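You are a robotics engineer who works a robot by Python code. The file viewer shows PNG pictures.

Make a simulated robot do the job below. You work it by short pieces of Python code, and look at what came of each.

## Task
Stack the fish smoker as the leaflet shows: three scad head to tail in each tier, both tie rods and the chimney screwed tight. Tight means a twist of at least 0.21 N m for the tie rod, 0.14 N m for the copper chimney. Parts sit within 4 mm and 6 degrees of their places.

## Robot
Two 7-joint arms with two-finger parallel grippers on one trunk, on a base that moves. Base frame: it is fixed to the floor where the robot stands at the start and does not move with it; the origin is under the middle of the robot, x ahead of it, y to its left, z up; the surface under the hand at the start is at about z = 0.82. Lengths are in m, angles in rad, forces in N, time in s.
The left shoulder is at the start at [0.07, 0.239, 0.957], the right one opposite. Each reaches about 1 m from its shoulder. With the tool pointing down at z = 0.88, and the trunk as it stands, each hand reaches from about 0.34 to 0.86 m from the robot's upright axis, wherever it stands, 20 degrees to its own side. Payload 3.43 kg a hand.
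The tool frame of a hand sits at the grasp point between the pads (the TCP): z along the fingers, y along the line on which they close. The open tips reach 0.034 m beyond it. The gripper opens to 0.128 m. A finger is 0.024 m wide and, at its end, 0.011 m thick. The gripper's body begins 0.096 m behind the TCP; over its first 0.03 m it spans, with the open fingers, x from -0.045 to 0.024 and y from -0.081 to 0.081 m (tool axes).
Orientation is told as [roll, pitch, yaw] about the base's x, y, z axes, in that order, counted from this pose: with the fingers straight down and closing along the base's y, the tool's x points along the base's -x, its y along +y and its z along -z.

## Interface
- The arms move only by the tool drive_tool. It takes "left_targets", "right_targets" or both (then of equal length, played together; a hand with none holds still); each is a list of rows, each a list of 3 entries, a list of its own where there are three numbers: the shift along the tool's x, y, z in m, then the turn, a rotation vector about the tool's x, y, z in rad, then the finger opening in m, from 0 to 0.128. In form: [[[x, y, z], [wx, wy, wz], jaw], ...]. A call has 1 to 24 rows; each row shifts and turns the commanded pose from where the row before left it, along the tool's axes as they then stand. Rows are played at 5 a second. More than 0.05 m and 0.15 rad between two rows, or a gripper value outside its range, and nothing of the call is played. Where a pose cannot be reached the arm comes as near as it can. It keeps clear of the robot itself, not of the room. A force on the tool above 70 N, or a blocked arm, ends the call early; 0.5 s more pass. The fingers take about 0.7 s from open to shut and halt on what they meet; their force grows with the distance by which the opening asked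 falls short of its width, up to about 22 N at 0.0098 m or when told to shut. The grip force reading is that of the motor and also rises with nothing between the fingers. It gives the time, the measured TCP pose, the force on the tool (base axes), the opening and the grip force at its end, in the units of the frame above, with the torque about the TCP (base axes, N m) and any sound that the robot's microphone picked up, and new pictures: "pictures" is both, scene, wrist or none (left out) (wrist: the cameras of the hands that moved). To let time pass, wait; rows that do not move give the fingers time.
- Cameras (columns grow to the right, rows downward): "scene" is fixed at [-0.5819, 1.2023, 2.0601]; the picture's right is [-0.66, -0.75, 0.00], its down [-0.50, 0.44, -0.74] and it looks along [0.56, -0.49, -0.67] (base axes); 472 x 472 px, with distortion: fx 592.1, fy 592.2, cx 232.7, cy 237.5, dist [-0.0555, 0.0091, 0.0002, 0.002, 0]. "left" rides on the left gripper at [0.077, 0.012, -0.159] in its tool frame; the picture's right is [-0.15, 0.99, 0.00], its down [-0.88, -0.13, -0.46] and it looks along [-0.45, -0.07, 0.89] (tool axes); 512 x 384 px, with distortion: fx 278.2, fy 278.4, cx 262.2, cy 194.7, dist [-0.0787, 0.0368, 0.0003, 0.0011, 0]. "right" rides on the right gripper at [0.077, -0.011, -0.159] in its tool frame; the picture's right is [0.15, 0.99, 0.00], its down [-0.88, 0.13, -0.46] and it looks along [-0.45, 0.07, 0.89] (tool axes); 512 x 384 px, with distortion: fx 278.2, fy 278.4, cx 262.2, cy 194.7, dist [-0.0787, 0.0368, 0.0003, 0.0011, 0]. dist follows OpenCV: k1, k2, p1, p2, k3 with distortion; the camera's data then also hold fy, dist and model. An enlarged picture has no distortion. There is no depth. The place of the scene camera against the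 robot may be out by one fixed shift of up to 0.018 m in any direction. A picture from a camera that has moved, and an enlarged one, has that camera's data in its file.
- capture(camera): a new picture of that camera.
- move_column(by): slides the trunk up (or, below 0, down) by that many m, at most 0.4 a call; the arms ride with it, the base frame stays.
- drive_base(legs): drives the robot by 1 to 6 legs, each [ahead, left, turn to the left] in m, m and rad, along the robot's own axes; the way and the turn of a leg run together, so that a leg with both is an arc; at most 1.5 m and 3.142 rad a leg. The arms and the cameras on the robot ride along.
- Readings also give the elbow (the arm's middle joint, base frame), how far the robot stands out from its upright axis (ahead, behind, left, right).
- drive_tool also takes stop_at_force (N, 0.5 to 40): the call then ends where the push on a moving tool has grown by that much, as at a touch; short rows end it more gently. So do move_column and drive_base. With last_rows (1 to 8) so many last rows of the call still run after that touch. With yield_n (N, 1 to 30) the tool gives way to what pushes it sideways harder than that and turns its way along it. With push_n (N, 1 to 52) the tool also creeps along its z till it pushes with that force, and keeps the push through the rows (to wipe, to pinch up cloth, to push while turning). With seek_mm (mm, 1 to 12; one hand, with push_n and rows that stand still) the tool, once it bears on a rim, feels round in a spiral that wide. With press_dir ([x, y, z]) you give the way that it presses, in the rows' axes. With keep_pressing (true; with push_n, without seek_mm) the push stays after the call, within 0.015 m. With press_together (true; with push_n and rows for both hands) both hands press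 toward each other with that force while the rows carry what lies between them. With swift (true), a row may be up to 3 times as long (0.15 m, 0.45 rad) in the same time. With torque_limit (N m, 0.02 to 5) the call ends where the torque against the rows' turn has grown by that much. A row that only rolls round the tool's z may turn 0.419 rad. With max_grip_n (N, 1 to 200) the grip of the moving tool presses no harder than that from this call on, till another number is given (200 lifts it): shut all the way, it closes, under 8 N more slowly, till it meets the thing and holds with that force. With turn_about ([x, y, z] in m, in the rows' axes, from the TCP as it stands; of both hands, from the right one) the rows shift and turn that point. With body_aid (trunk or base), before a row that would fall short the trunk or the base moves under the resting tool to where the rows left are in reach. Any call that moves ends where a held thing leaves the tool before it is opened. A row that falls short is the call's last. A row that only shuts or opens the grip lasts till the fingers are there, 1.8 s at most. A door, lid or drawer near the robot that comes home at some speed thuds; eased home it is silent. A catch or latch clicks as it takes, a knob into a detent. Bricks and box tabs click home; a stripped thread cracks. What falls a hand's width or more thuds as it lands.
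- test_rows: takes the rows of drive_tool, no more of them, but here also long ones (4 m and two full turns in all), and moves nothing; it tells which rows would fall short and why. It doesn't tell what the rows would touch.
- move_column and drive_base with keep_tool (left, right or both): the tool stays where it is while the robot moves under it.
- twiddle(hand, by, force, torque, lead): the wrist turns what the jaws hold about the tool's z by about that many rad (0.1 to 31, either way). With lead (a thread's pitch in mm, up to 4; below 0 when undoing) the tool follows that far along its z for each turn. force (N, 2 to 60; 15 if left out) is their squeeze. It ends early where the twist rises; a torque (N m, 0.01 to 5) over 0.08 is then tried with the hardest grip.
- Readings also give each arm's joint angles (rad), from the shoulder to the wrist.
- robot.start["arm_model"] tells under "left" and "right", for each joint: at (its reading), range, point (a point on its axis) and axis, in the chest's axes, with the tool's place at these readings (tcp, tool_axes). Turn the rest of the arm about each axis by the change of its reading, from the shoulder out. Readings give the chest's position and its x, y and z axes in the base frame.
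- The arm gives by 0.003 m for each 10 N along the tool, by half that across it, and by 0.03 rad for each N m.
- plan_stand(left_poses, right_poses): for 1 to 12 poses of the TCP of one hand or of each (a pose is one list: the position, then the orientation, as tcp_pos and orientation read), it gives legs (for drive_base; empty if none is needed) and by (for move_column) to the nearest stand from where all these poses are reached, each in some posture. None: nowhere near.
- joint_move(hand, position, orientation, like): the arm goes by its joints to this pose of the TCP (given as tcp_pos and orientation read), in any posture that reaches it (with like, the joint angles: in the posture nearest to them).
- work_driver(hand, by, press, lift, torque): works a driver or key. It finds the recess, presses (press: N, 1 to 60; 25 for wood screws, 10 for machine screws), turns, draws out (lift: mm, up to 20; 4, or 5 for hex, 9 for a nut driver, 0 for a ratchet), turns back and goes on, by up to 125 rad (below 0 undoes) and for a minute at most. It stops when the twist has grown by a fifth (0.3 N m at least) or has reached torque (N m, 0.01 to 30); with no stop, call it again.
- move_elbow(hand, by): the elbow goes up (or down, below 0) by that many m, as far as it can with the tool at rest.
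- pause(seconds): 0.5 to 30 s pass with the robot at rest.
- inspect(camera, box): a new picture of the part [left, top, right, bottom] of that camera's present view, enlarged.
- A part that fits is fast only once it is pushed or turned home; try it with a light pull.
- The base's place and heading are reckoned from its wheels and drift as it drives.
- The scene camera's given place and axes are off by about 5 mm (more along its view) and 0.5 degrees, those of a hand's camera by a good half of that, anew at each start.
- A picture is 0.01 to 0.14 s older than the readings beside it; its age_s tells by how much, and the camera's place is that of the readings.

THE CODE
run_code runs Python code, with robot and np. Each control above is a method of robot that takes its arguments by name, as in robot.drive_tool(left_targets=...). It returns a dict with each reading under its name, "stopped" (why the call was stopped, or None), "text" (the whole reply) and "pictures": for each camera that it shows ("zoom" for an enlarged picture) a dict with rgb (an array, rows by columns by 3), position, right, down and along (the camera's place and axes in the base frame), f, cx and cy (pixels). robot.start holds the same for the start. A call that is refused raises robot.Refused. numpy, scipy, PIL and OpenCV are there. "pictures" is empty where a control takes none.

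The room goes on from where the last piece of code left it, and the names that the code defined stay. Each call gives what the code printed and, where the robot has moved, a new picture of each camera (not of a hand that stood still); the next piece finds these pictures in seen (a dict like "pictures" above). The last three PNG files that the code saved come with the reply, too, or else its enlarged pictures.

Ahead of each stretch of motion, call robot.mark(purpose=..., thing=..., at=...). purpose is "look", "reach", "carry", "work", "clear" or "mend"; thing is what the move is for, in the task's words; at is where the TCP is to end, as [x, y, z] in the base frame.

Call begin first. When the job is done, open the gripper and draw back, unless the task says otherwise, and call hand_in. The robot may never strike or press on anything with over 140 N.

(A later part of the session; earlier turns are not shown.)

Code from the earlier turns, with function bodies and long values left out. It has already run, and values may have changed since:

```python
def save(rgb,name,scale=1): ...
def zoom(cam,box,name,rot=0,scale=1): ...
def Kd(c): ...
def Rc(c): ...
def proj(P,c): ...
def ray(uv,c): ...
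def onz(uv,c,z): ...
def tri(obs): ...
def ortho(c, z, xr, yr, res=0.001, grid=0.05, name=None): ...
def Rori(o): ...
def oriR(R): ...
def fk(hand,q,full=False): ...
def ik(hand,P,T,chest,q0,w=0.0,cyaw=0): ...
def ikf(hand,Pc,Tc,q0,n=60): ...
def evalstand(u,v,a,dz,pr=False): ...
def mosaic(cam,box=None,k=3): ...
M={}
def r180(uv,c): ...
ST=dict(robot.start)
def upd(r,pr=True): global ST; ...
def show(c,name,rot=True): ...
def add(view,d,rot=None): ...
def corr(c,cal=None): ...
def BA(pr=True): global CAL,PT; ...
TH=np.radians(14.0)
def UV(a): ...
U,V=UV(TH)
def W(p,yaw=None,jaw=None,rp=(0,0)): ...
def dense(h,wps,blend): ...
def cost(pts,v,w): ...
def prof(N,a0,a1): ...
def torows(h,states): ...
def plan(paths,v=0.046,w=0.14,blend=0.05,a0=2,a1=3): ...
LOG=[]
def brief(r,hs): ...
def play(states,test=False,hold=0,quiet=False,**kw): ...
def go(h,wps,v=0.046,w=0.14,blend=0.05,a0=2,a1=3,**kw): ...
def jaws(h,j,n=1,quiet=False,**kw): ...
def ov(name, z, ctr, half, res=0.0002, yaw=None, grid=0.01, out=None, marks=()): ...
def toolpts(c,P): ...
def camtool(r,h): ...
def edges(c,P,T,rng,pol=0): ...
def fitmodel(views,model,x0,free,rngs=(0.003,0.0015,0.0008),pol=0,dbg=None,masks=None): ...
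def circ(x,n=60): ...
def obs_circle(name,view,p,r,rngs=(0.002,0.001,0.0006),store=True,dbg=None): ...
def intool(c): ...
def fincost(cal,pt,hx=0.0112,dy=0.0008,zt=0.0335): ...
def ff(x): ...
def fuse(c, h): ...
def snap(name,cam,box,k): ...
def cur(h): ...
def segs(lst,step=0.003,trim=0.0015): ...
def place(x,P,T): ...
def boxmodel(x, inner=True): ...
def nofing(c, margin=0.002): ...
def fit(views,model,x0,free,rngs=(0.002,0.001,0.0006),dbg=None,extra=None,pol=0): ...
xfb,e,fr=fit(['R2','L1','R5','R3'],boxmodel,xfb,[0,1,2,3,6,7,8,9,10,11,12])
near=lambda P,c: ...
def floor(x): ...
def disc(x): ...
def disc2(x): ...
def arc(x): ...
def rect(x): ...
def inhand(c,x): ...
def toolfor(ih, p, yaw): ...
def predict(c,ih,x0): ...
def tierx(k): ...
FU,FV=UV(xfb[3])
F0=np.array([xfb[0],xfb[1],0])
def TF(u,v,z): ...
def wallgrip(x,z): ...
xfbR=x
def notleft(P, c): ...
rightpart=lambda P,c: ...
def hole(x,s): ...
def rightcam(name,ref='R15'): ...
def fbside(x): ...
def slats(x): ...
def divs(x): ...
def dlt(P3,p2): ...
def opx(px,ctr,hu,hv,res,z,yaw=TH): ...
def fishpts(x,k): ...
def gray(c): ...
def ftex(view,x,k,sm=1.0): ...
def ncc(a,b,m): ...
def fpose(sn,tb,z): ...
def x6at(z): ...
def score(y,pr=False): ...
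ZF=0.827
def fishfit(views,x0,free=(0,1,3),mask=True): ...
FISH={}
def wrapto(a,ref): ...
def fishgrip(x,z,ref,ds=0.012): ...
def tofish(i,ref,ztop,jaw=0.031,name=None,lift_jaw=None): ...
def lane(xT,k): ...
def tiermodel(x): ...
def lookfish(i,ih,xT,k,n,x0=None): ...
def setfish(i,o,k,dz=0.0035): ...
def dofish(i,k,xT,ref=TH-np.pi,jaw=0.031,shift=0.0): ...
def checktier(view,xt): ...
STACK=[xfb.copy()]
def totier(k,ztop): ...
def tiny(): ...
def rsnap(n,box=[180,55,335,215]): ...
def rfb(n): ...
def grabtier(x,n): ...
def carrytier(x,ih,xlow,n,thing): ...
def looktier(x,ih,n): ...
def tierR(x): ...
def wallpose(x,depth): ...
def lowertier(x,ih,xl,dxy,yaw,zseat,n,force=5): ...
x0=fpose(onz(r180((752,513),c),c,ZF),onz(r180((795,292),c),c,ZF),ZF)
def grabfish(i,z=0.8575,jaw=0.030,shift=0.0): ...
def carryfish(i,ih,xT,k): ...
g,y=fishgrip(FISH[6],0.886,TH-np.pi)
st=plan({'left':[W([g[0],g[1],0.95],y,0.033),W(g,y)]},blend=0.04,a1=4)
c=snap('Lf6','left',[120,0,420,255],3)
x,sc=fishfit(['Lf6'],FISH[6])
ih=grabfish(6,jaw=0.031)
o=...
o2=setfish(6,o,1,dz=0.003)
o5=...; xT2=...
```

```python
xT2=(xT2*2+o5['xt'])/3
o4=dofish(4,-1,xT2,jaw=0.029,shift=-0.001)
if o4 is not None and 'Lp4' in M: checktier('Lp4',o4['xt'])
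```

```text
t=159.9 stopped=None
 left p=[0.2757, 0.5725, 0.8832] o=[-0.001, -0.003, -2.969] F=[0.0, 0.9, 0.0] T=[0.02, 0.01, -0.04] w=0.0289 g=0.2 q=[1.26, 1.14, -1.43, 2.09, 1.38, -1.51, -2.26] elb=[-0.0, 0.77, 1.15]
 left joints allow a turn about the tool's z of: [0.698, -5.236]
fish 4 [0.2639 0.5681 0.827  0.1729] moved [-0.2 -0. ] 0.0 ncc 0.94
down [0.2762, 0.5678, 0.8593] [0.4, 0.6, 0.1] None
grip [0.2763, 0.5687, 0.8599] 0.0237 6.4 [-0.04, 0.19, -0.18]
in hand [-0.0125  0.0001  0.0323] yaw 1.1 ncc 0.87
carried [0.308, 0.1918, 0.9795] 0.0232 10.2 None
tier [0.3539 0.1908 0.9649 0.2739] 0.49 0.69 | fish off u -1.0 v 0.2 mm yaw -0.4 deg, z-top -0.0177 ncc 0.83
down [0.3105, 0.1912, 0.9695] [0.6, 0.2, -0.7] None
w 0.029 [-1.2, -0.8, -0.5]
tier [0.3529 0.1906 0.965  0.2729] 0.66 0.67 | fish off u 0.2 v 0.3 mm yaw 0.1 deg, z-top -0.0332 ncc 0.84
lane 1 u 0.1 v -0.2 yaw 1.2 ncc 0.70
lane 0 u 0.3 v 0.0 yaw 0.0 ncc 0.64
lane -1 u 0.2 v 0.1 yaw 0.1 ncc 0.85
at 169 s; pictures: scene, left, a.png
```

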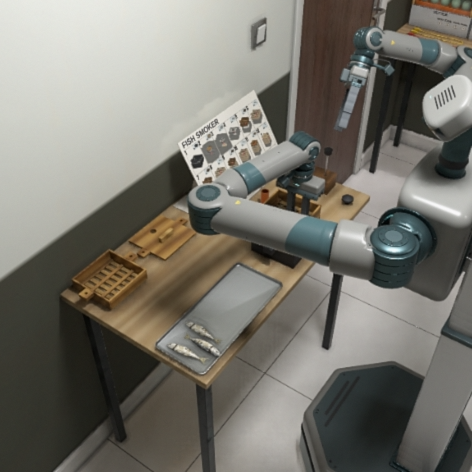

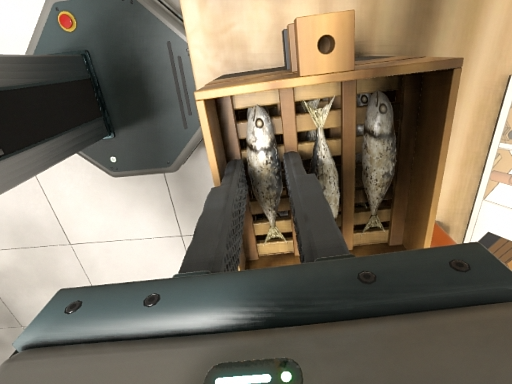

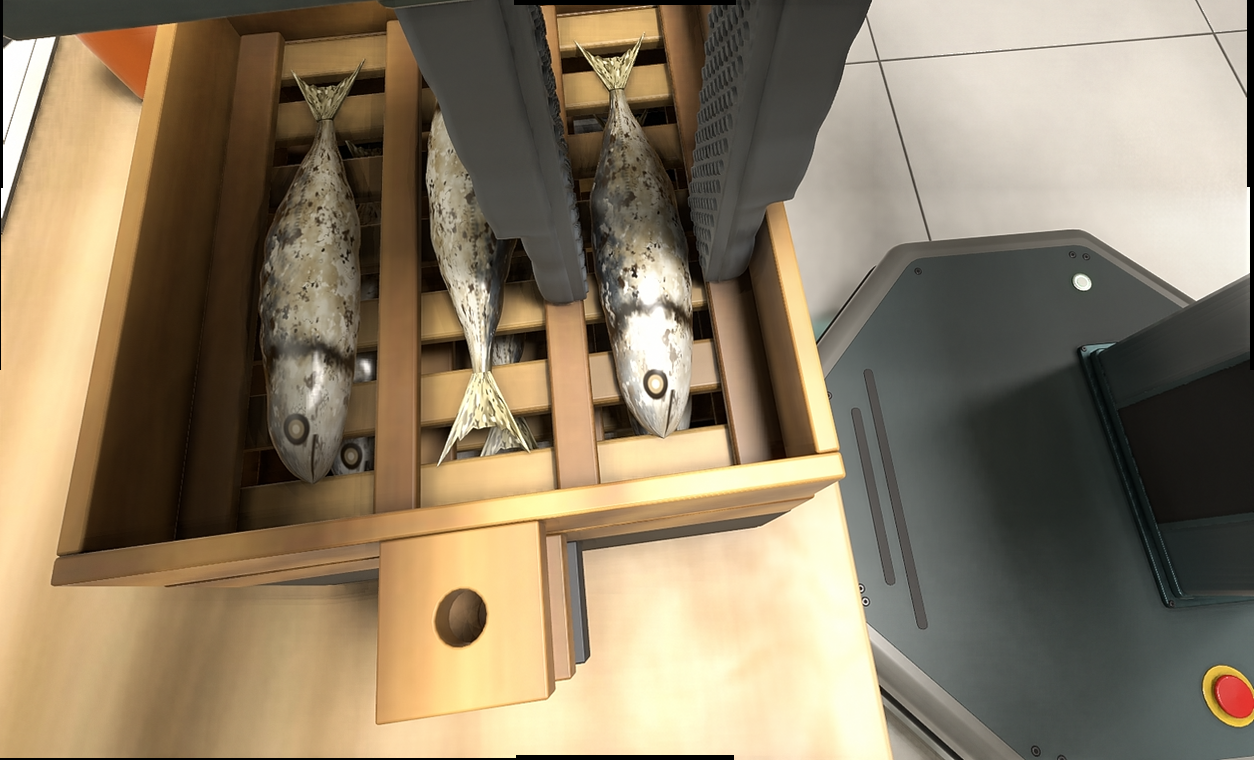

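```python
xT2=(xT2*2+o4['xt'])/3; STACK.append(xT2); print(xT2[:4])
xC=totier('C',xT2[2])
c=rsnap('R19'); x0=np.r_[xT2[:2]+(xfbR-xfb)[:2],xT2[2]-0.0018,xT2[3],0,0,xfb[6:]]
xr2,e,fr=fit(['R19'],boxmodel,x0,[0,1,2,3],(0.002,0.001,0.0006)); print('tier2 in R',xr2[:4],e,fr,'fb',rfb('R19')[:2])
g,o=wallpose(xC,0.0063); g1,_=wallpose(xC,0.03)
r=go('left',[W(g1,o[2],0.024),W(g,o[2])],v=0.016,blend=0.01,a0=1,a1=3,quiet=True)
r=jaws('left',0.0,n=2,max_grip_n=200)
c=snap('LgC','left',[170,0,512,255],3); x,e,fr=fit(['LgC'],tiermodel,xC,[0,1,2,3],(0.003,0.0015,0.0007)); ih=inhand(c,x); print(x[:6].round(4),e,fr,ih[0]); tiny()
```

```text
[0.35316003 0.19076711 0.96507919 0.27154858]
t=173.8 stopped=None
 left p=[0.4947, 0.6755, 0.9269] o=[-0.001, 0.001, -1.317] F=[-0.2, 0.1, 0.1] T=[-0.02, -0.02, 0.0] w=0.0261 g=0.1 q=[1.48, 0.76, -1.5, 1.14, 1.51, -1.55, -1.17] elb=[0.15, 0.69, 1.17]
 left joints allow a turn about the tool's z of: [1.745, -4.189]
[0.56328276 0.69031568 0.86336242 0.24702818] [0.56578679 0.69027451 0.86222533 0.2454652 ] 0.3655691220987262 0.9146919431279621
tier2 in R [0.3543827  0.18803816 0.96298571 0.27095559] 0.29946613202796185 0.9963768115942029 fb [0.35274837 0.18832318]
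t=176.2 stopped=None
 left p=[0.4943, 0.6719, 0.8689] o=[0.003, 0.0, -1.331] F=[-0.2, -0.1, 0.6] T=[-0.03, 0.05, -0.02] w=0.0046 g=21.7 q=[1.38, 0.74, -1.5, 1.12, 1.47, -1.46, -1.19] elb=[0.16, 0.68, 1.15]
 left joints allow a turn about the tool's z of: [1.745, -4.189]
[0.5653 0.6903 0.8622 0.2406 0.     0.    ] 0.5236806799671536 0.7076023391812866 [0.00151201 0.07294076 0.00650786]
at 176 s; pictures: scene, left, z.png
```

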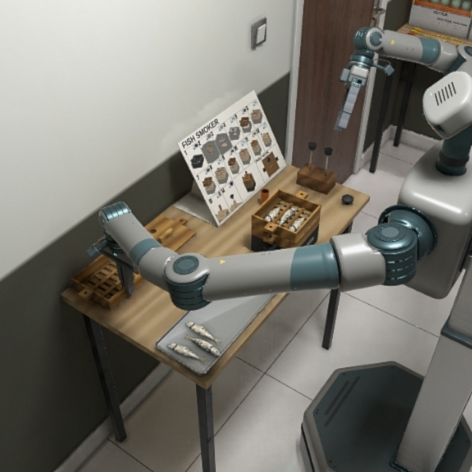

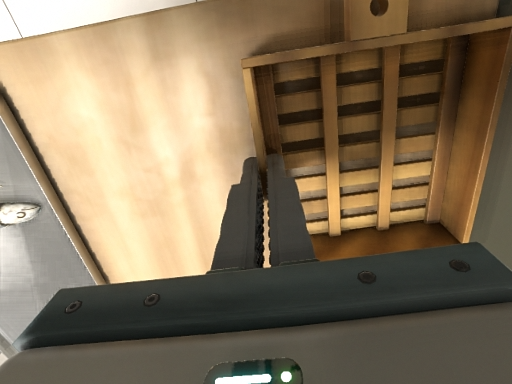

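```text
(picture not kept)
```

```python
p0=cur('left')[:3]; tg,o=toolfor(ih,[0.3530,0.1903,xT2[2]+0.037+0.015],0.270); zs=tg[2]+0.016
robot.mark(purpose='carry',thing='third tier',at=[tg[0],tg[1],tg[2]-0.015])
m=TF(0.035,0.27,zs)
st=plan({'left':[W([p0[0],p0[1],0.925],None,0.0),W(m,o[2],rp=o[:2]),W([tg[0],tg[1],zs],o[2],rp=o[:2]),W(tg,o[2],rp=o[:2])]},v=0.031,blend=[0.03,0.07,0.012],a0=3,a1=4); print(len(st['left']))
for s in st['left'][::2]: print(np.round([(s[:3]-F0)@FU+0.0727,(s[:3]-F0)@FV,s[2]-0.0485],3),end=' ')
if len(st['left'])<=24:
    r=play(st)
    if not r['stopped']: xl,xr,ih=looktier(x,ih,'hC')
```

```text
25
[0.338 0.426 0.827] [0.334 0.423 0.868] [0.293 0.395 0.899] [0.247 0.364 0.922] [0.201 0.333 0.944] [0.156 0.302 0.967] [0.115 0.263 0.984] [0.085 0.213 0.991] [0.063 0.157 0.991] [0.041 0.102 0.991] [0.019 0.047 0.991] [0.002 0.003 0.99 ] [ 0.    -0.002  0.975]
at 176 s; pictures: none, as the robot has not moved
```

```python
st=plan({'left':[W([p0[0],p0[1],0.925],None,0.0),W(m,o[2],rp=o[:2]),W([tg[0],tg[1],zs],o[2],rp=o[:2]),W(tg,o[2],rp=o[:2])]},v=0.032,blend=[0.03,0.07,0.012],a0=3,a1=4); print(len(st['left']))
if len(st['left'])<=24:
    r=play(st)
    if not r['stopped']: xl,xr,ih=looktier(x,ih,'hC')
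```

```text
24
t=181.9 stopped=None
 left p=[0.2819, 0.1687, 1.0248] o=[-0.003, -0.002, -1.304] F=[-0.5, -0.4, -1.2] T=[-0.05, 0.12, 0.0] w=0.0046 g=22.0 q=[1.64, 0.21, -1.48, 2.14, 1.69, -1.62, 0.4] elb=[0.29, 0.5, 1.24]
 left joints allow a turn about the tool's z of: [3.316, -2.618]
left  [ 0.3528  0.1884  1.0179  0.2655 -0.0028  0.0051] 0.19 0.87
right [0.3528 0.1869 1.0163 0.2657 0.0017 0.0051] 0.27 0.98 fb [0.3525 0.189 ]
at 182 s; pictures: scene, left, a.png
```

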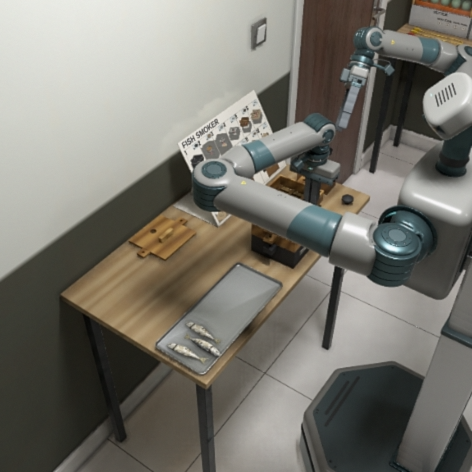

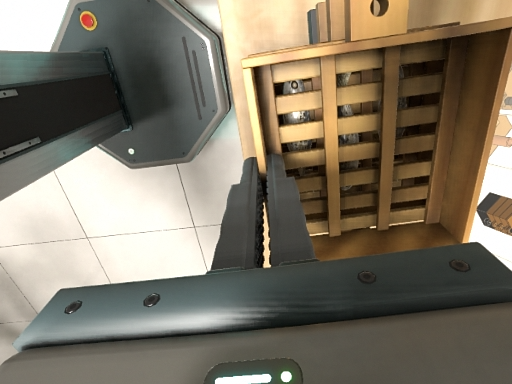

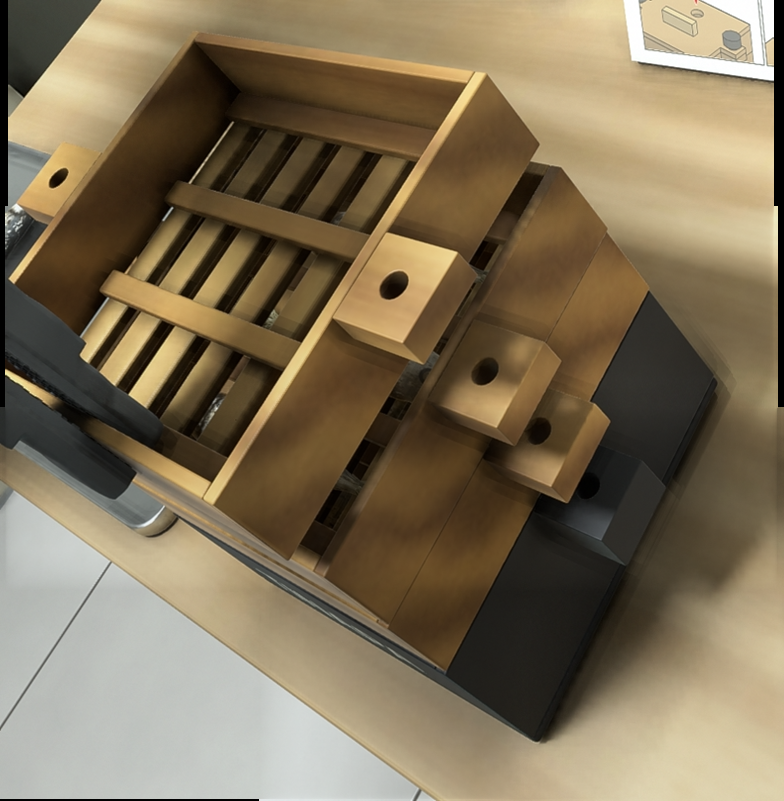

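```python
xl,xr,ih=lowertier(x,ih,xl,(0.0,0.0017),0.2695,xT2[2]+0.037,'sC')
```

```text
t=184.1 stopped=stopped in row 8 (left hand): the force on the tool changed by as much as was asked; the commanded pose now lies on the row's line, as far along as the tool got
 left p=[0.2827, 0.1706, 1.0084] o=[0.005, -0.001, -1.298] F=[0.9, -1.4, -0.1] T=[0.05, 0.1, -0.07] w=0.0046 g=21.8 q=[1.62, 0.22, -1.5, 2.16, 1.65, -1.61, 0.41] elb=[0.29, 0.51, 1.23]
 left joints allow a turn about the tool's z of: [3.316, -2.618] | stopped in row 8 (left hand): the force on the tool changed by as much as was asked; the commanded pose now lies on the row's line, as far along as the tool got
left  [ 0.3533  0.1914  1.0017  0.2711 -0.0025 -0.0028] 0.37 0.87
right [ 0.3524  0.1905  0.9998  0.2707  0.0018 -0.0052] 0.28 1.0 fb [0.3525 0.1892]
at 184 s; pictures: scene, left, a.png
```

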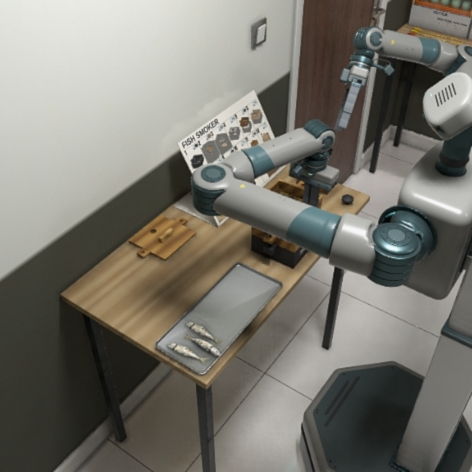

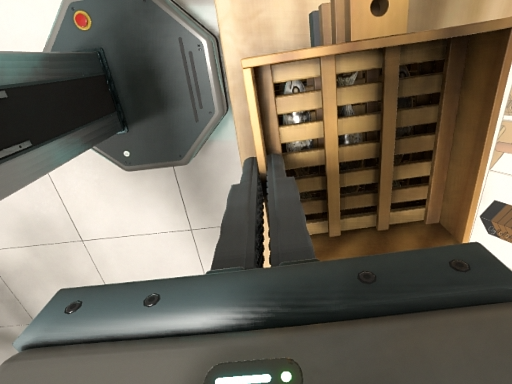

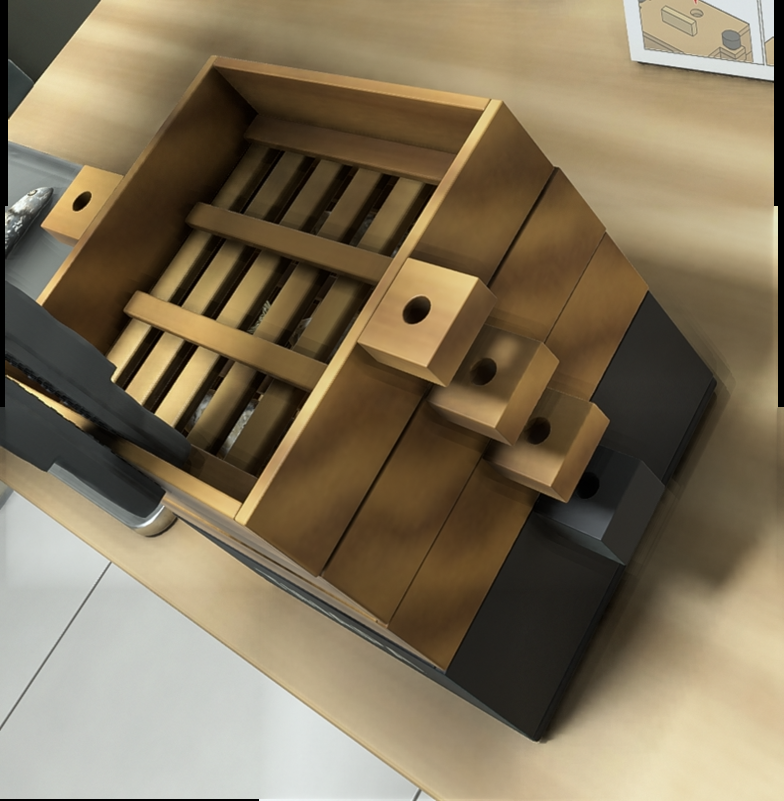

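```python
s=cur('left'); p=s[:3]-FV*0.0011
r=go('left',[W(p,s[5]-0.001,rp=s[3:5])],v=0.001,a0=1,a1=1,stop_at_force=4,quiet=True); print(r['stopped'])
robot.mark(purpose='clear',thing='third tier',at=[p[0],p[1],1.06])
r=jaws('left',0.022,quiet=True)
xl,xr,_=looktier(x,ih,'rC'); xT3=xl.copy(); xT3[4:6]=0
```

```text
None
left  [ 0.3529  0.1907  1.002   0.2721 -0.0025  0.0012] 0.19 0.87
right [ 0.3527  0.1902  0.9994  0.2713  0.0018 -0.0016] 0.27 1.0 fb [0.3526 0.1891]
at 185 s; pictures: scene, left, a.png
```

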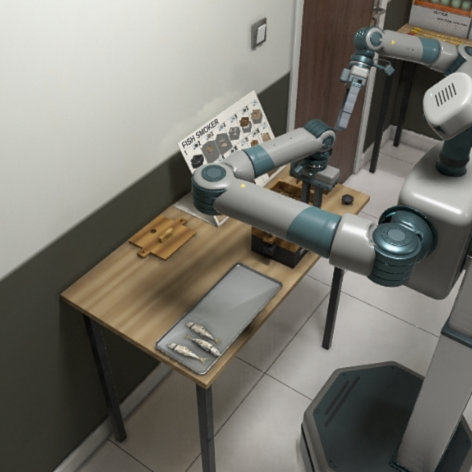

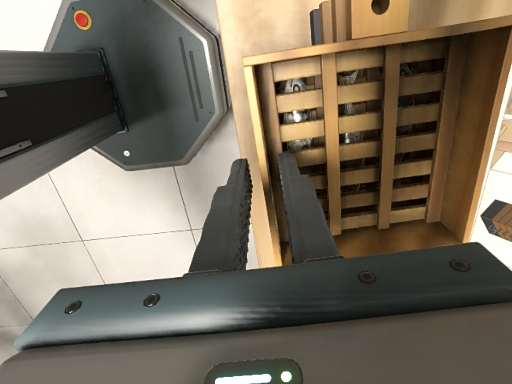

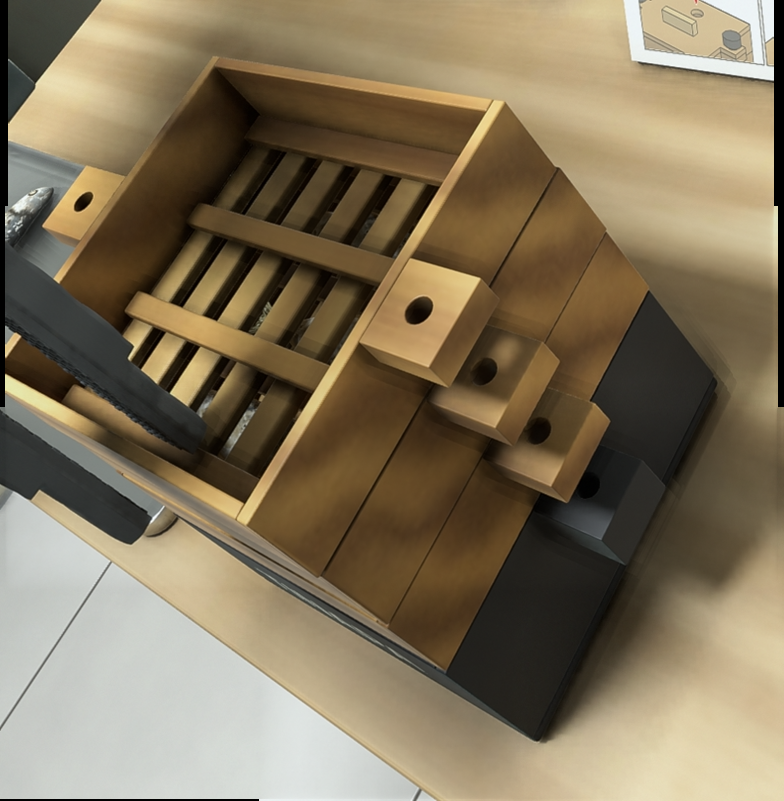

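```python
def tofish(i,ref,ztop,jaw=0.031,name=None,lift_jaw=None):
    s=cur('left'); p0=s[:3]; y0=s[5]; g,y=fishgrip(FISH[i],0.886,ref); zs=ztop+0.034+0.028
    robot.mark(purpose='reach',thing='scad',at=[g[0],g[1],0.858])
    f=0.17/((g-F0)@FV); m=p0+(g-p0)*f
    r=go('left',[W([p0[0],p0[1],zs],y0,lift_jaw),W([m[0],m[1],zs],y0+(y-y0)*0.4,jaw),W([g[0],g[1],0.94],y0+(y-y0)*0.95),W(g,y)],w=0.145,blend=[0.026,0.05,0.035],a0=2,a1=4,quiet=True); print('over',r['left_tcp_pos'],r['stopped'])
    name=name or 'Lf%d'%i; c=snap(name,'left',[120,0,420,255],3)
    x,sc=fishfit([name],FISH[i]); print('fish',i,x[:4].round(4),'moved',((x-FISH[i])[:2]*1000).round(1),round(np.degrees(x[3]-FISH[i][3]),1),'ncc',round(sc,2)); FISH[i]=x; c['sc']=sc
    return c
def carryfish(i,ih,xT,k):
    hy=xT[3]+(np.pi/2 if k!=0 else -np.pi/2); L=lane(xT,k); tg,o=toolfor(ih,L,hy); y=wrapto(o[2],-1.3); tg[2]=xT[2]+0.016
    s=cur('left'); zs=xT[2]+0.034+0.028; m=tg+(s[:3]-tg)*0.2/((s[:3]-F0)@FV)
    robot.mark(purpose='carry',thing='scad',at=[tg[0],tg[1],xT[2]+0.004])
    st=plan({'left':[W([s[0],s[1],0.925],s[5]),W([m[0],m[1],zs],s[5]+(y-s[5])*0.6),W([tg[0],tg[1],zs],y),W(tg,y)]},v=0.036,w=0.14,blend=[0.03,0.05,0.022],a0=4,a1=4)
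    r=play(st,quiet=True); print('carried',len(st['left']),r['left_tcp_pos'],r['left_width'],r['left_finger_force'],r['stopped'])
    return lookfish(i,ih,xT,k,'Lh%d'%i)
def dofish(i,k,xT,ref=TH-np.pi,jaw=0.031,shift=0.0):
    c=tofish(i,ref,xT[2],jaw)
    if c['sc']<0.6: print('CHECK FIT'); show(c,'a.png'); return None
    ih=grabfish(i,jaw=min(jaw,0.031),shift=shift)
    if ih is None or not 0.017<ST['left_width']<0.028: print('CHECK GRIP'); return None
    o=carryfish(i,ih,xT,k)
    if o['sc']<0.6 or abs(o['du'])>0.004 or abs(o['dv'])>0.006 or abs(o['dy'])>0.08: print('CHECK'); show(o['c'],'a.png'); return o
    o2=setfish(i,o,k,dz=0.003); show(o2['c'],'a.png'); return o2
for i in (3,2,1):
    x_,sc=fishfit(['Lg4','Lf4'] if False else ['Lf4'],FISH[i]); print(i,((x_-FISH[i])[:2]*1000).round(1),round(sc,2))
    if sc>0.6: FISH[i]=x_
o3=dofish(3,1,xT3,jaw=0.030,shift=-0.0007)
```

```text
3 [-0.2 -0.2] 0.94
2 [-0. -1.] 0.56
1 [ 1.2 -2.7] 0.55
over [0.258, 0.6018, 0.8873] None
fish 3 [0.2443 0.6001 0.827  0.2572] moved [-0.4  1.6] 0.8 ncc 0.94
down [0.2564, 0.6026, 0.858] [0.2, 0.5, 2.1] None
grip [0.2564, 0.6023, 0.8579] 0.0231 7.9 [0.18, 0.14, 2.4]
in hand [-0.0121  0.0003  0.0305] yaw 0.7 ncc 0.88
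carried 19 [0.3902, 0.2136, 1.0177] 0.0232 11.0 None
tier [0.3521 0.192  1.0012 0.2729] 0.23 0.93 | fish off u 1.1 v -1.6 mm yaw 0.0 deg, z-top -0.0143 ncc 0.84
down [0.3861, 0.2156, 1.0047] [-0.4, 1.3, -0.6] None
w 0.0289 [0.8, 0.2, -0.4]
tier [0.352  0.1916 1.0016 0.2741] 0.26 0.93 | fish off u -0.9 v 2.6 mm yaw -0.0 deg, z-top -0.0334 ncc 0.85
at 199 s; pictures: scene, left, a.png
```

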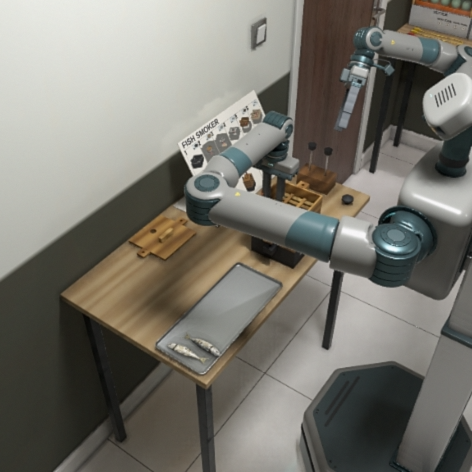

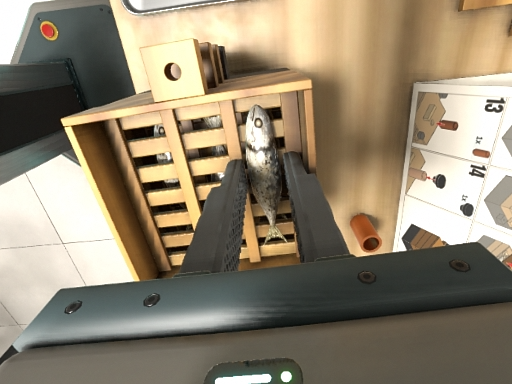

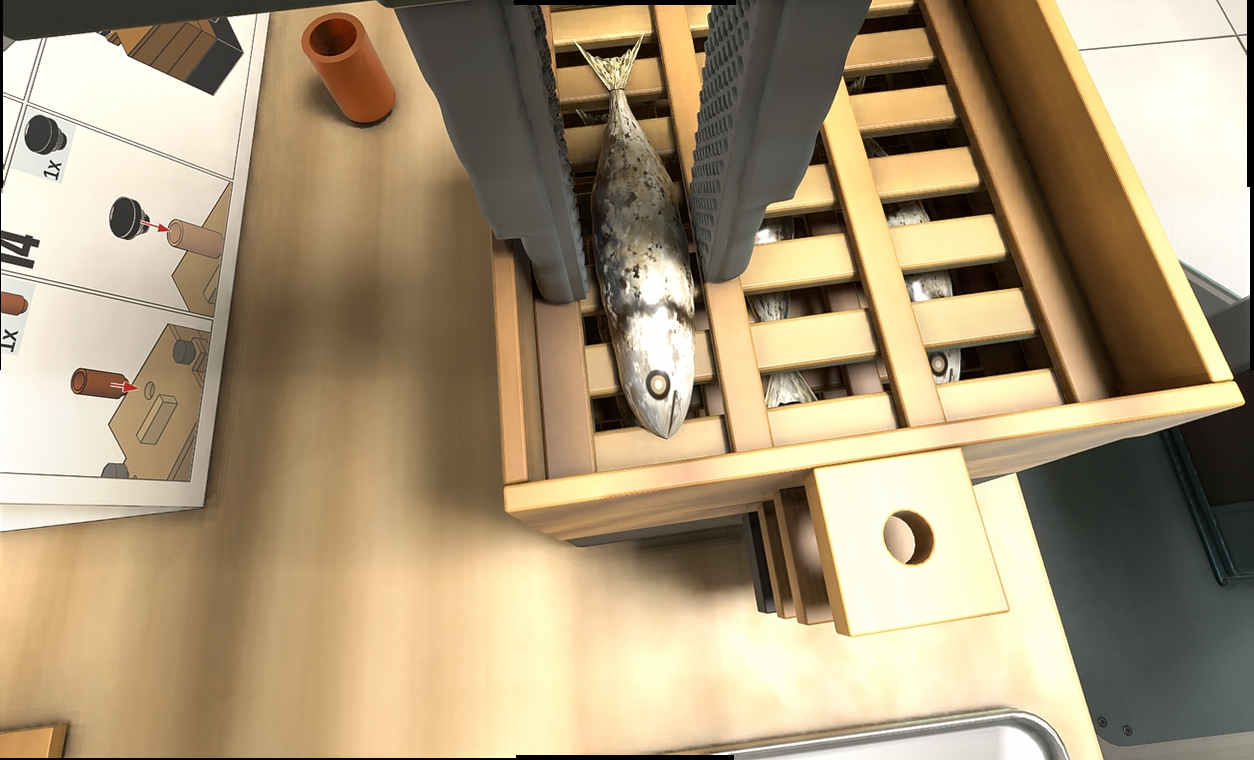

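```python
robot.mark(purpose='mend',thing='scad',at=(cur('left')[:3]-FV*0.0025).tolist())
r=jaws('left',0.0,max_grip_n=8,quiet=True); print(r['left_width'],r['left_finger_force'],r.get('left_mean force'))
oo=lookfish(3,None,o3['xt'],1,'Lq3',o3['x'])
s=cur('left'); p=s[:3]-FV*(oo['dv']-0.0002)-FU*(oo['du']*0.6)
r=go('left',[W(p,s[5],rp=s[3:5])],v=0.0015,a0=1,a1=1,stop_at_force=4,quiet=True); print(r['stopped'])
robot.mark(purpose='clear',thing='scad',at=[p[0],p[1],1.06])
r=jaws('left',0.0295,quiet=True)
x0=oo['x'].copy(); x0[:3]+=p-s[:3]
o3=lookfish(3,None,oo['xt'],1,'Lp3',x0); tiny()
```

```text
0.0234 6.8 [-0.28, -0.12, 0.35]
tier [0.3519 0.1917 1.0016 0.2728] 0.28 0.92 | fish off u -0.8 v 2.7 mm yaw -0.1 deg, z-top -0.0334 ncc 0.83
None
tier [0.3525 0.1909 1.0012 0.2726] 0.28 0.9 | fish off u 0.4 v 0.1 mm yaw -0.1 deg, z-top -0.0330 ncc 0.85
at 202 s; pictures: scene, z.png
```

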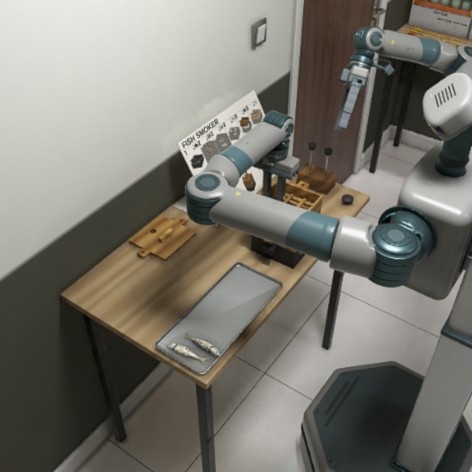

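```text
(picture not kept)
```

```python
xT3=(xT3+o3['xt'])/2
def setfish(i,o,k,dz=0.003):
    s=cur('left'); u,v=UV(o['xt'][3]); p=s[:3]-u*(o['du']+0.0003*k)-v*o['dv']; y=s[5]-o['dy']; zt=o['xt'][2]+dz
    r=go('left',[W([p[0],p[1],(s[2]+zt)/2],y),W([p[0],p[1],zt],y)],v=0.004,blend=0.002,a0=1,a1=1,stop_at_force=3,quiet=True); print('down',r['left_tcp_pos'],r['left_contact_force'],r['stopped'])
    s2=cur('left'); x0=o['x'].copy(); x0[:3]+=s2[:3]-s[:3]; x0[3]+=s2[5]-s[5]
    o=lookfish(i,None,o['xt'],k,'Lq%d'%i,x0); x0=o['x'].copy()
    if np.hypot(o['du'],o['dv'])>0.0017:
        p=s2[:3]-u*o['du']-v*o['dv']; r=go('left',[W(p,s2[5],rp=s2[3:5])],v=0.0015,a0=1,a1=1,stop_at_force=3,quiet=True); x0[:3]+=p-s2[:3]; print('trimmed')
    robot.mark(purpose='clear',thing='scad',at=[p[0],p[1],zt+0.06])
    r=jaws('left',0.0295,quiet=True)
    x0[2]=o['xt'][2]-0.0333; x0[4:6]=0
    return lookfish(i,None,o['xt'],k,'Lp%d'%i,x0)
for i in (2,1):
    x_,sc=fishfit(['Lf3'],FISH[i]); print(i,((x_-FISH[i])[:2]*1000).round(1),round(sc,2))
    if sc>0.5: FISH[i]=x_
o2=dofish(2,0,xT3,jaw=0.033)
```

```text
2 [-0.6 -1.7] 0.46
1 [ 1.  -1.6] 0.87
over [0.2035, 0.6278, 0.8853] None
fish 2 [ 0.215   0.6293  0.827  -2.8951] moved [-1.3  0.3] 0.5 ncc 0.78
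down [0.2069, 0.627, 0.8588] [-0.1, -0.2, -0.2] None
grip [0.2058, 0.626, 0.8582] 0.0229 10.0 [0.18, 0.25, -0.27]
in hand [0.0117 0.     0.031 ] yaw -179.8 ncc 0.71
carried 21 [0.3544, 0.1774, 1.0197] 0.0228 10.4 None
tier [0.3522 0.1904 1.0013 0.2707] 0.26 0.96 | fish off u -1.7 v -2.0 mm yaw -0.3 deg, z-top -0.0130 ncc 0.68
down [0.3554, 0.1837, 1.0047] [0.3, 0.6, -0.8] None
tier [0.3525 0.1915 1.001  0.2709] 0.21 0.97 | fish off u 0.5 v 1.9 mm yaw 0.1 deg, z-top -0.0276 ncc 0.67
trimmed
tier [0.3514 0.1909 1.0017 0.2712] 0.24 0.97 | fish off u -0.8 v -0.5 mm yaw 0.2 deg, z-top -0.0340 ncc 0.74
at 219 s; pictures: scene, left, a.png
```

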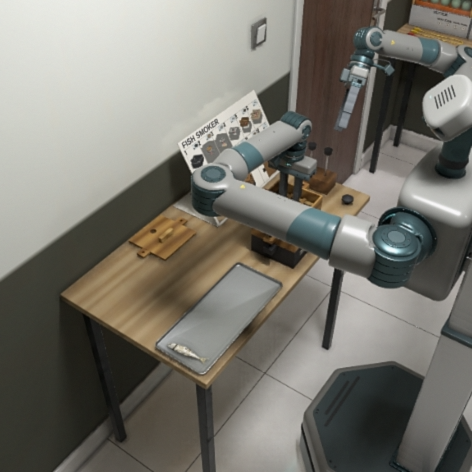

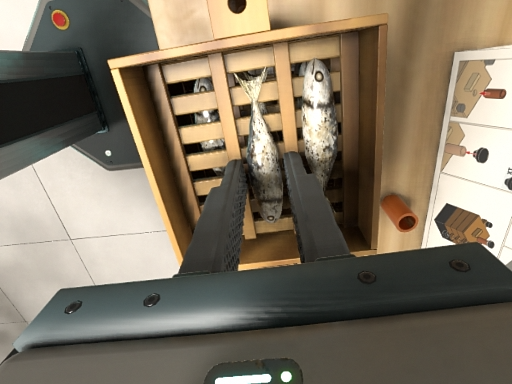

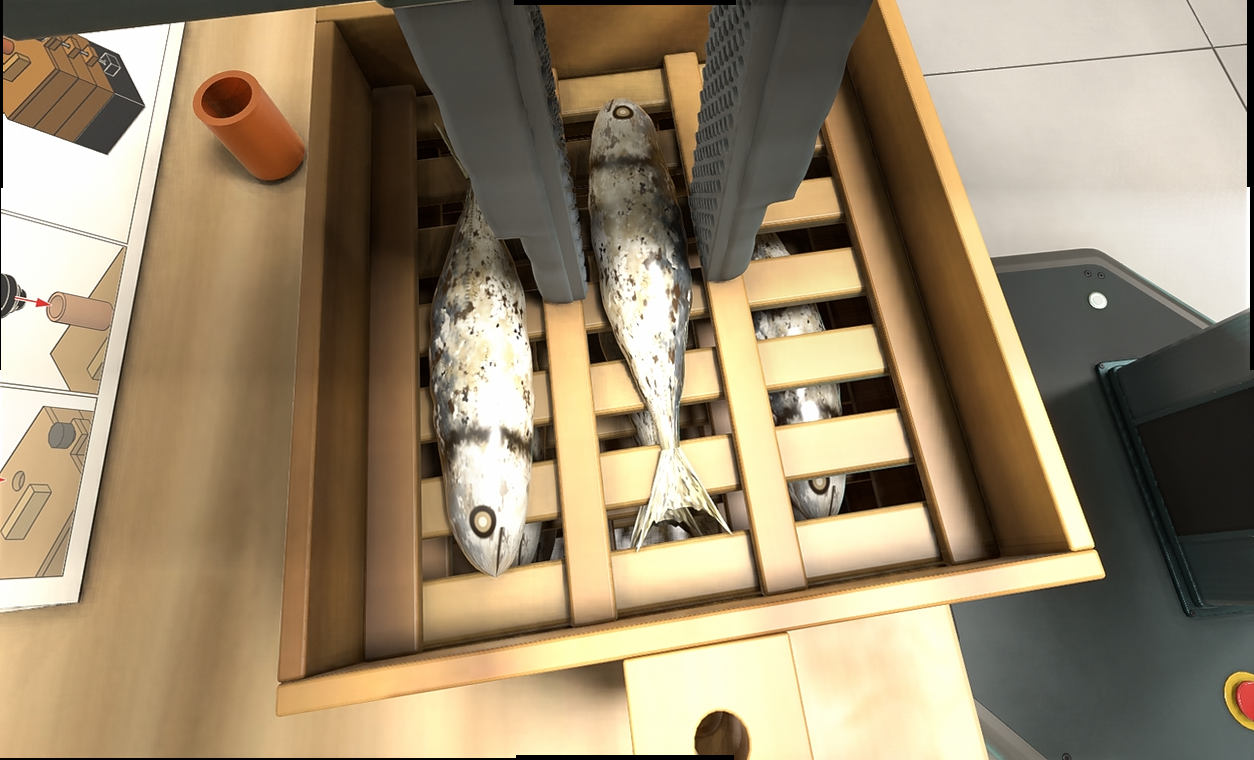

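```python
xT3=(xT3*2+o2['xt'])/3
c=tofish(1,TH-np.pi,xT3[2],0.030)
ims=[ov('Lf1',z,FISH[1],(0.07,0.04),0.0002,FISH[1][3],grid=0.005) for z in (0.824,)]+[ov('Lf2',0.824,FISH[1],(0.07,0.04),0.0002,FISH[1][3],grid=0.005),ov('LtB',0.824,FISH[1],(0.07,0.04),0.0002,FISH[1][3],grid=0.005)]
save(np.hstack(ims),'a.png')
```

```text
over [0.2321, 0.6801, 0.8853] None
fish 1 [0.219  0.6739 0.827  0.3966] moved [-0.5  0.1] 0.0 ncc 0.94
at 223 s; pictures: scene, left, a.png
```

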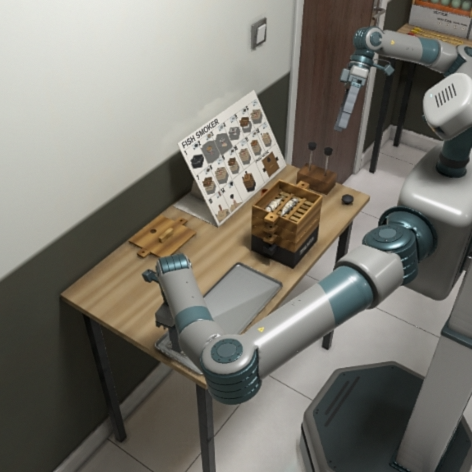

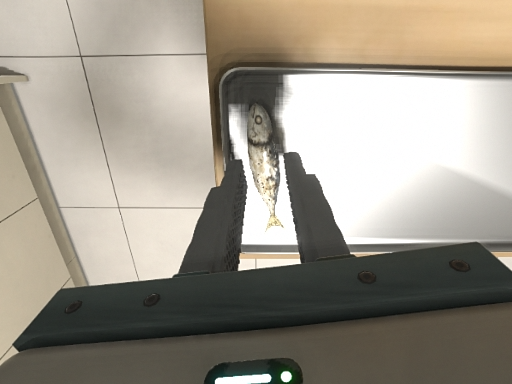

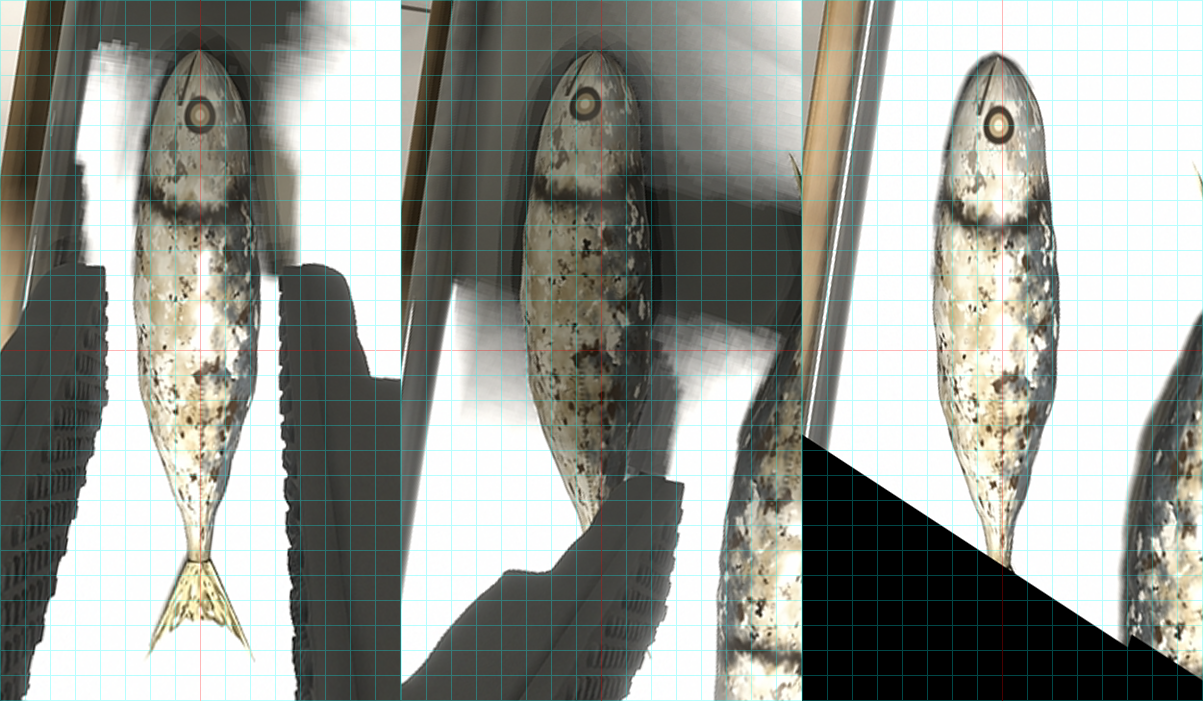

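```python
ih=grabfish(1,z=0.858,jaw=0.030,shift=-0.001)
if ih is not None and 0.017<ST['left_width']<0.028:
    o=carryfish(1,ih,xT3,-1)
    if o['sc']>0.6 and abs(o['du'])<0.004 and abs(o['dv'])<0.006:
        o['du']*=0.55; o['dv']*=0.55
        o1=setfish(1,o,-1); show(o1['c'],'a.png'); checktier('Lp1',o1['xt'])
    else: show(o['c'],'a.png')
```

```text
down [0.2291, 0.6767, 0.8595] [-0.3, -0.8, 1.1] None
grip [0.2294, 0.6771, 0.8594] 0.0234 10.4 [-0.09, 0.03, -0.03]
in hand [-0.0117  0.0005  0.0322] yaw 0.0 ncc 0.87
carried 21 [0.3073, 0.19, 1.0167] 0.0229 9.9 None
tier [0.3527 0.191  1.0023 0.2726] 0.3 0.92 | fish off u -1.3 v -0.4 mm yaw -0.2 deg, z-top -0.0180 ncc 0.84
down [0.3078, 0.1903, 1.0033] [-0.1, -0.1, -0.6] None
tier [0.3517 0.1905 1.0006 0.2717] 0.33 0.86 | fish off u 0.0 v -0.6 mm yaw 0.2 deg, z-top -0.0300 ncc 0.84
tier [0.3507 0.1901 1.0006 0.2757] 0.33 0.88 | fish off u 0.4 v -0.3 mm yaw 0.2 deg, z-top -0.0333 ncc 0.84
lane 1 u 0.4 v -0.2 yaw -0.4 ncc 0.72
lane 0 u 0.7 v -0.4 yaw -0.4 ncc 0.60
lane -1 u 0.4 v -0.4 yaw 0.2 ncc 0.85
at 235 s; pictures: scene, left, a.png
```

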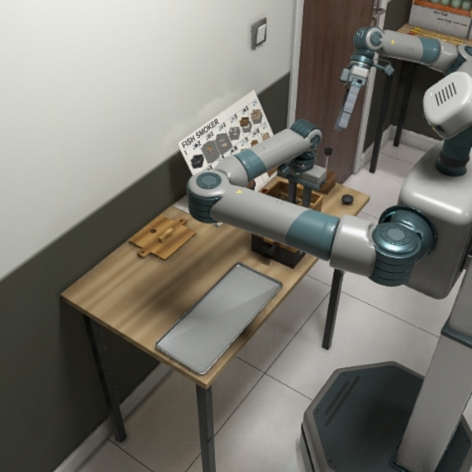

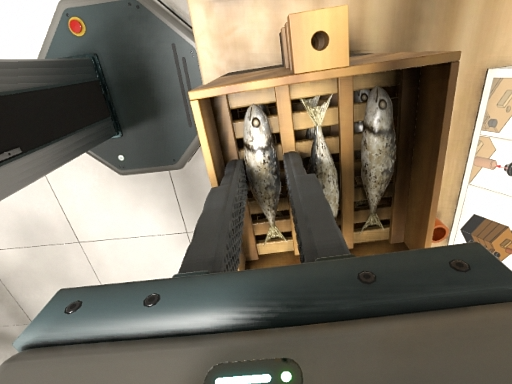

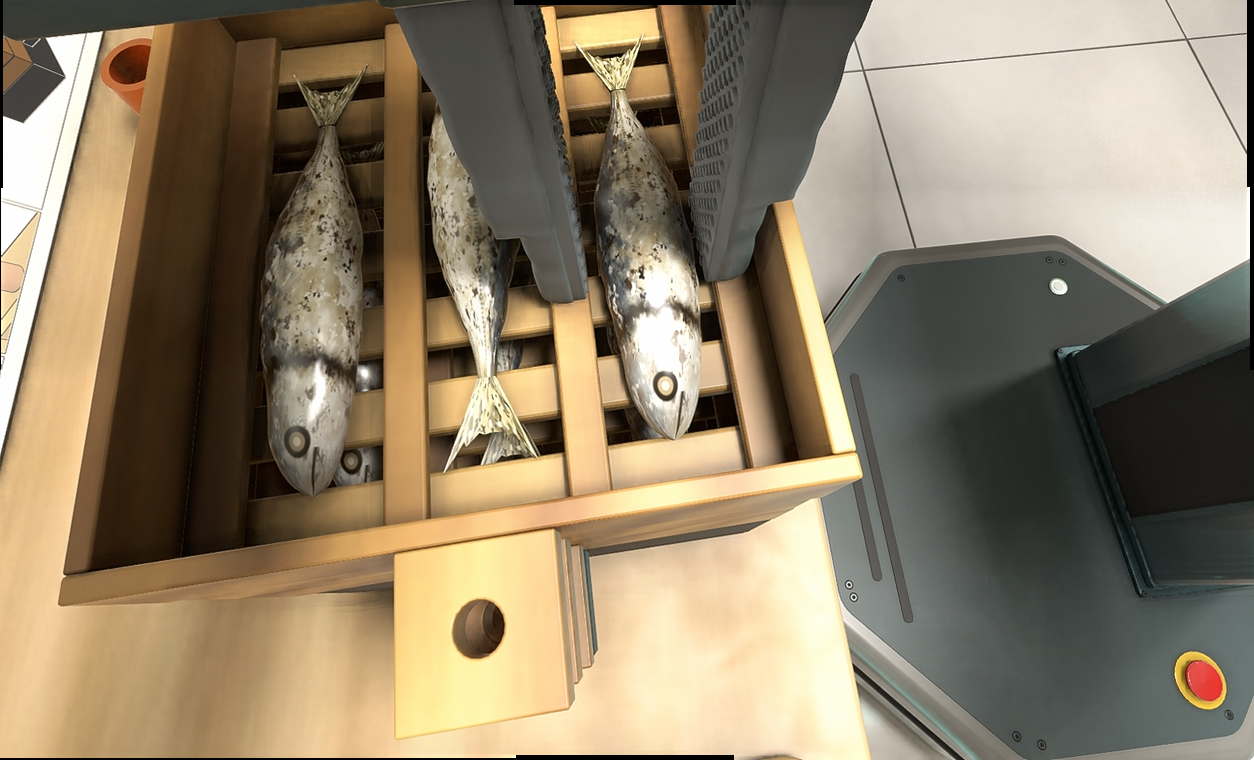

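```python
def lidmodel(x):
    P,T=boxmodel(x,False); p,t=circ(np.array([x[13],0,0,x[14]]),30); p,t=place(x,p,t); return np.r_[P,p],np.r_[T,t]
x0=np.r_[tierx('lid'),0.043,0.0095]
xlid,e,fr=fit(['R1','L0','L1','L2'],lidmodel,x0,[0,1,2,3,6,7,13,14],(0.0025,0.0012,0.0006)); print(xlid.round(4),e,fr)
ims=[ov(v,z,xlid,(0.08,0.05),0.00025,xlid[3],grid=0.01) for v,z in [('R1',0.8325),('R1',0.85),('L2',0.8325),('L2',0.85)]]
save(np.hstack(ims),'a.png')
c=robot.inspect(camera='scene',box=[122,198,202,278])['pictures']['zoom']; save(c['rgb'],'b.png',1.5)
```

```text
[0.628  0.4586 0.833  0.2436 0.     0.     0.0751 0.0773 0.0922 0.0149
 0.1066 0.0048 0.0043 0.0403 0.0104] 0.2435467687560733 0.9696356275303644
at 235 s; pictures: a.png, b.png
```

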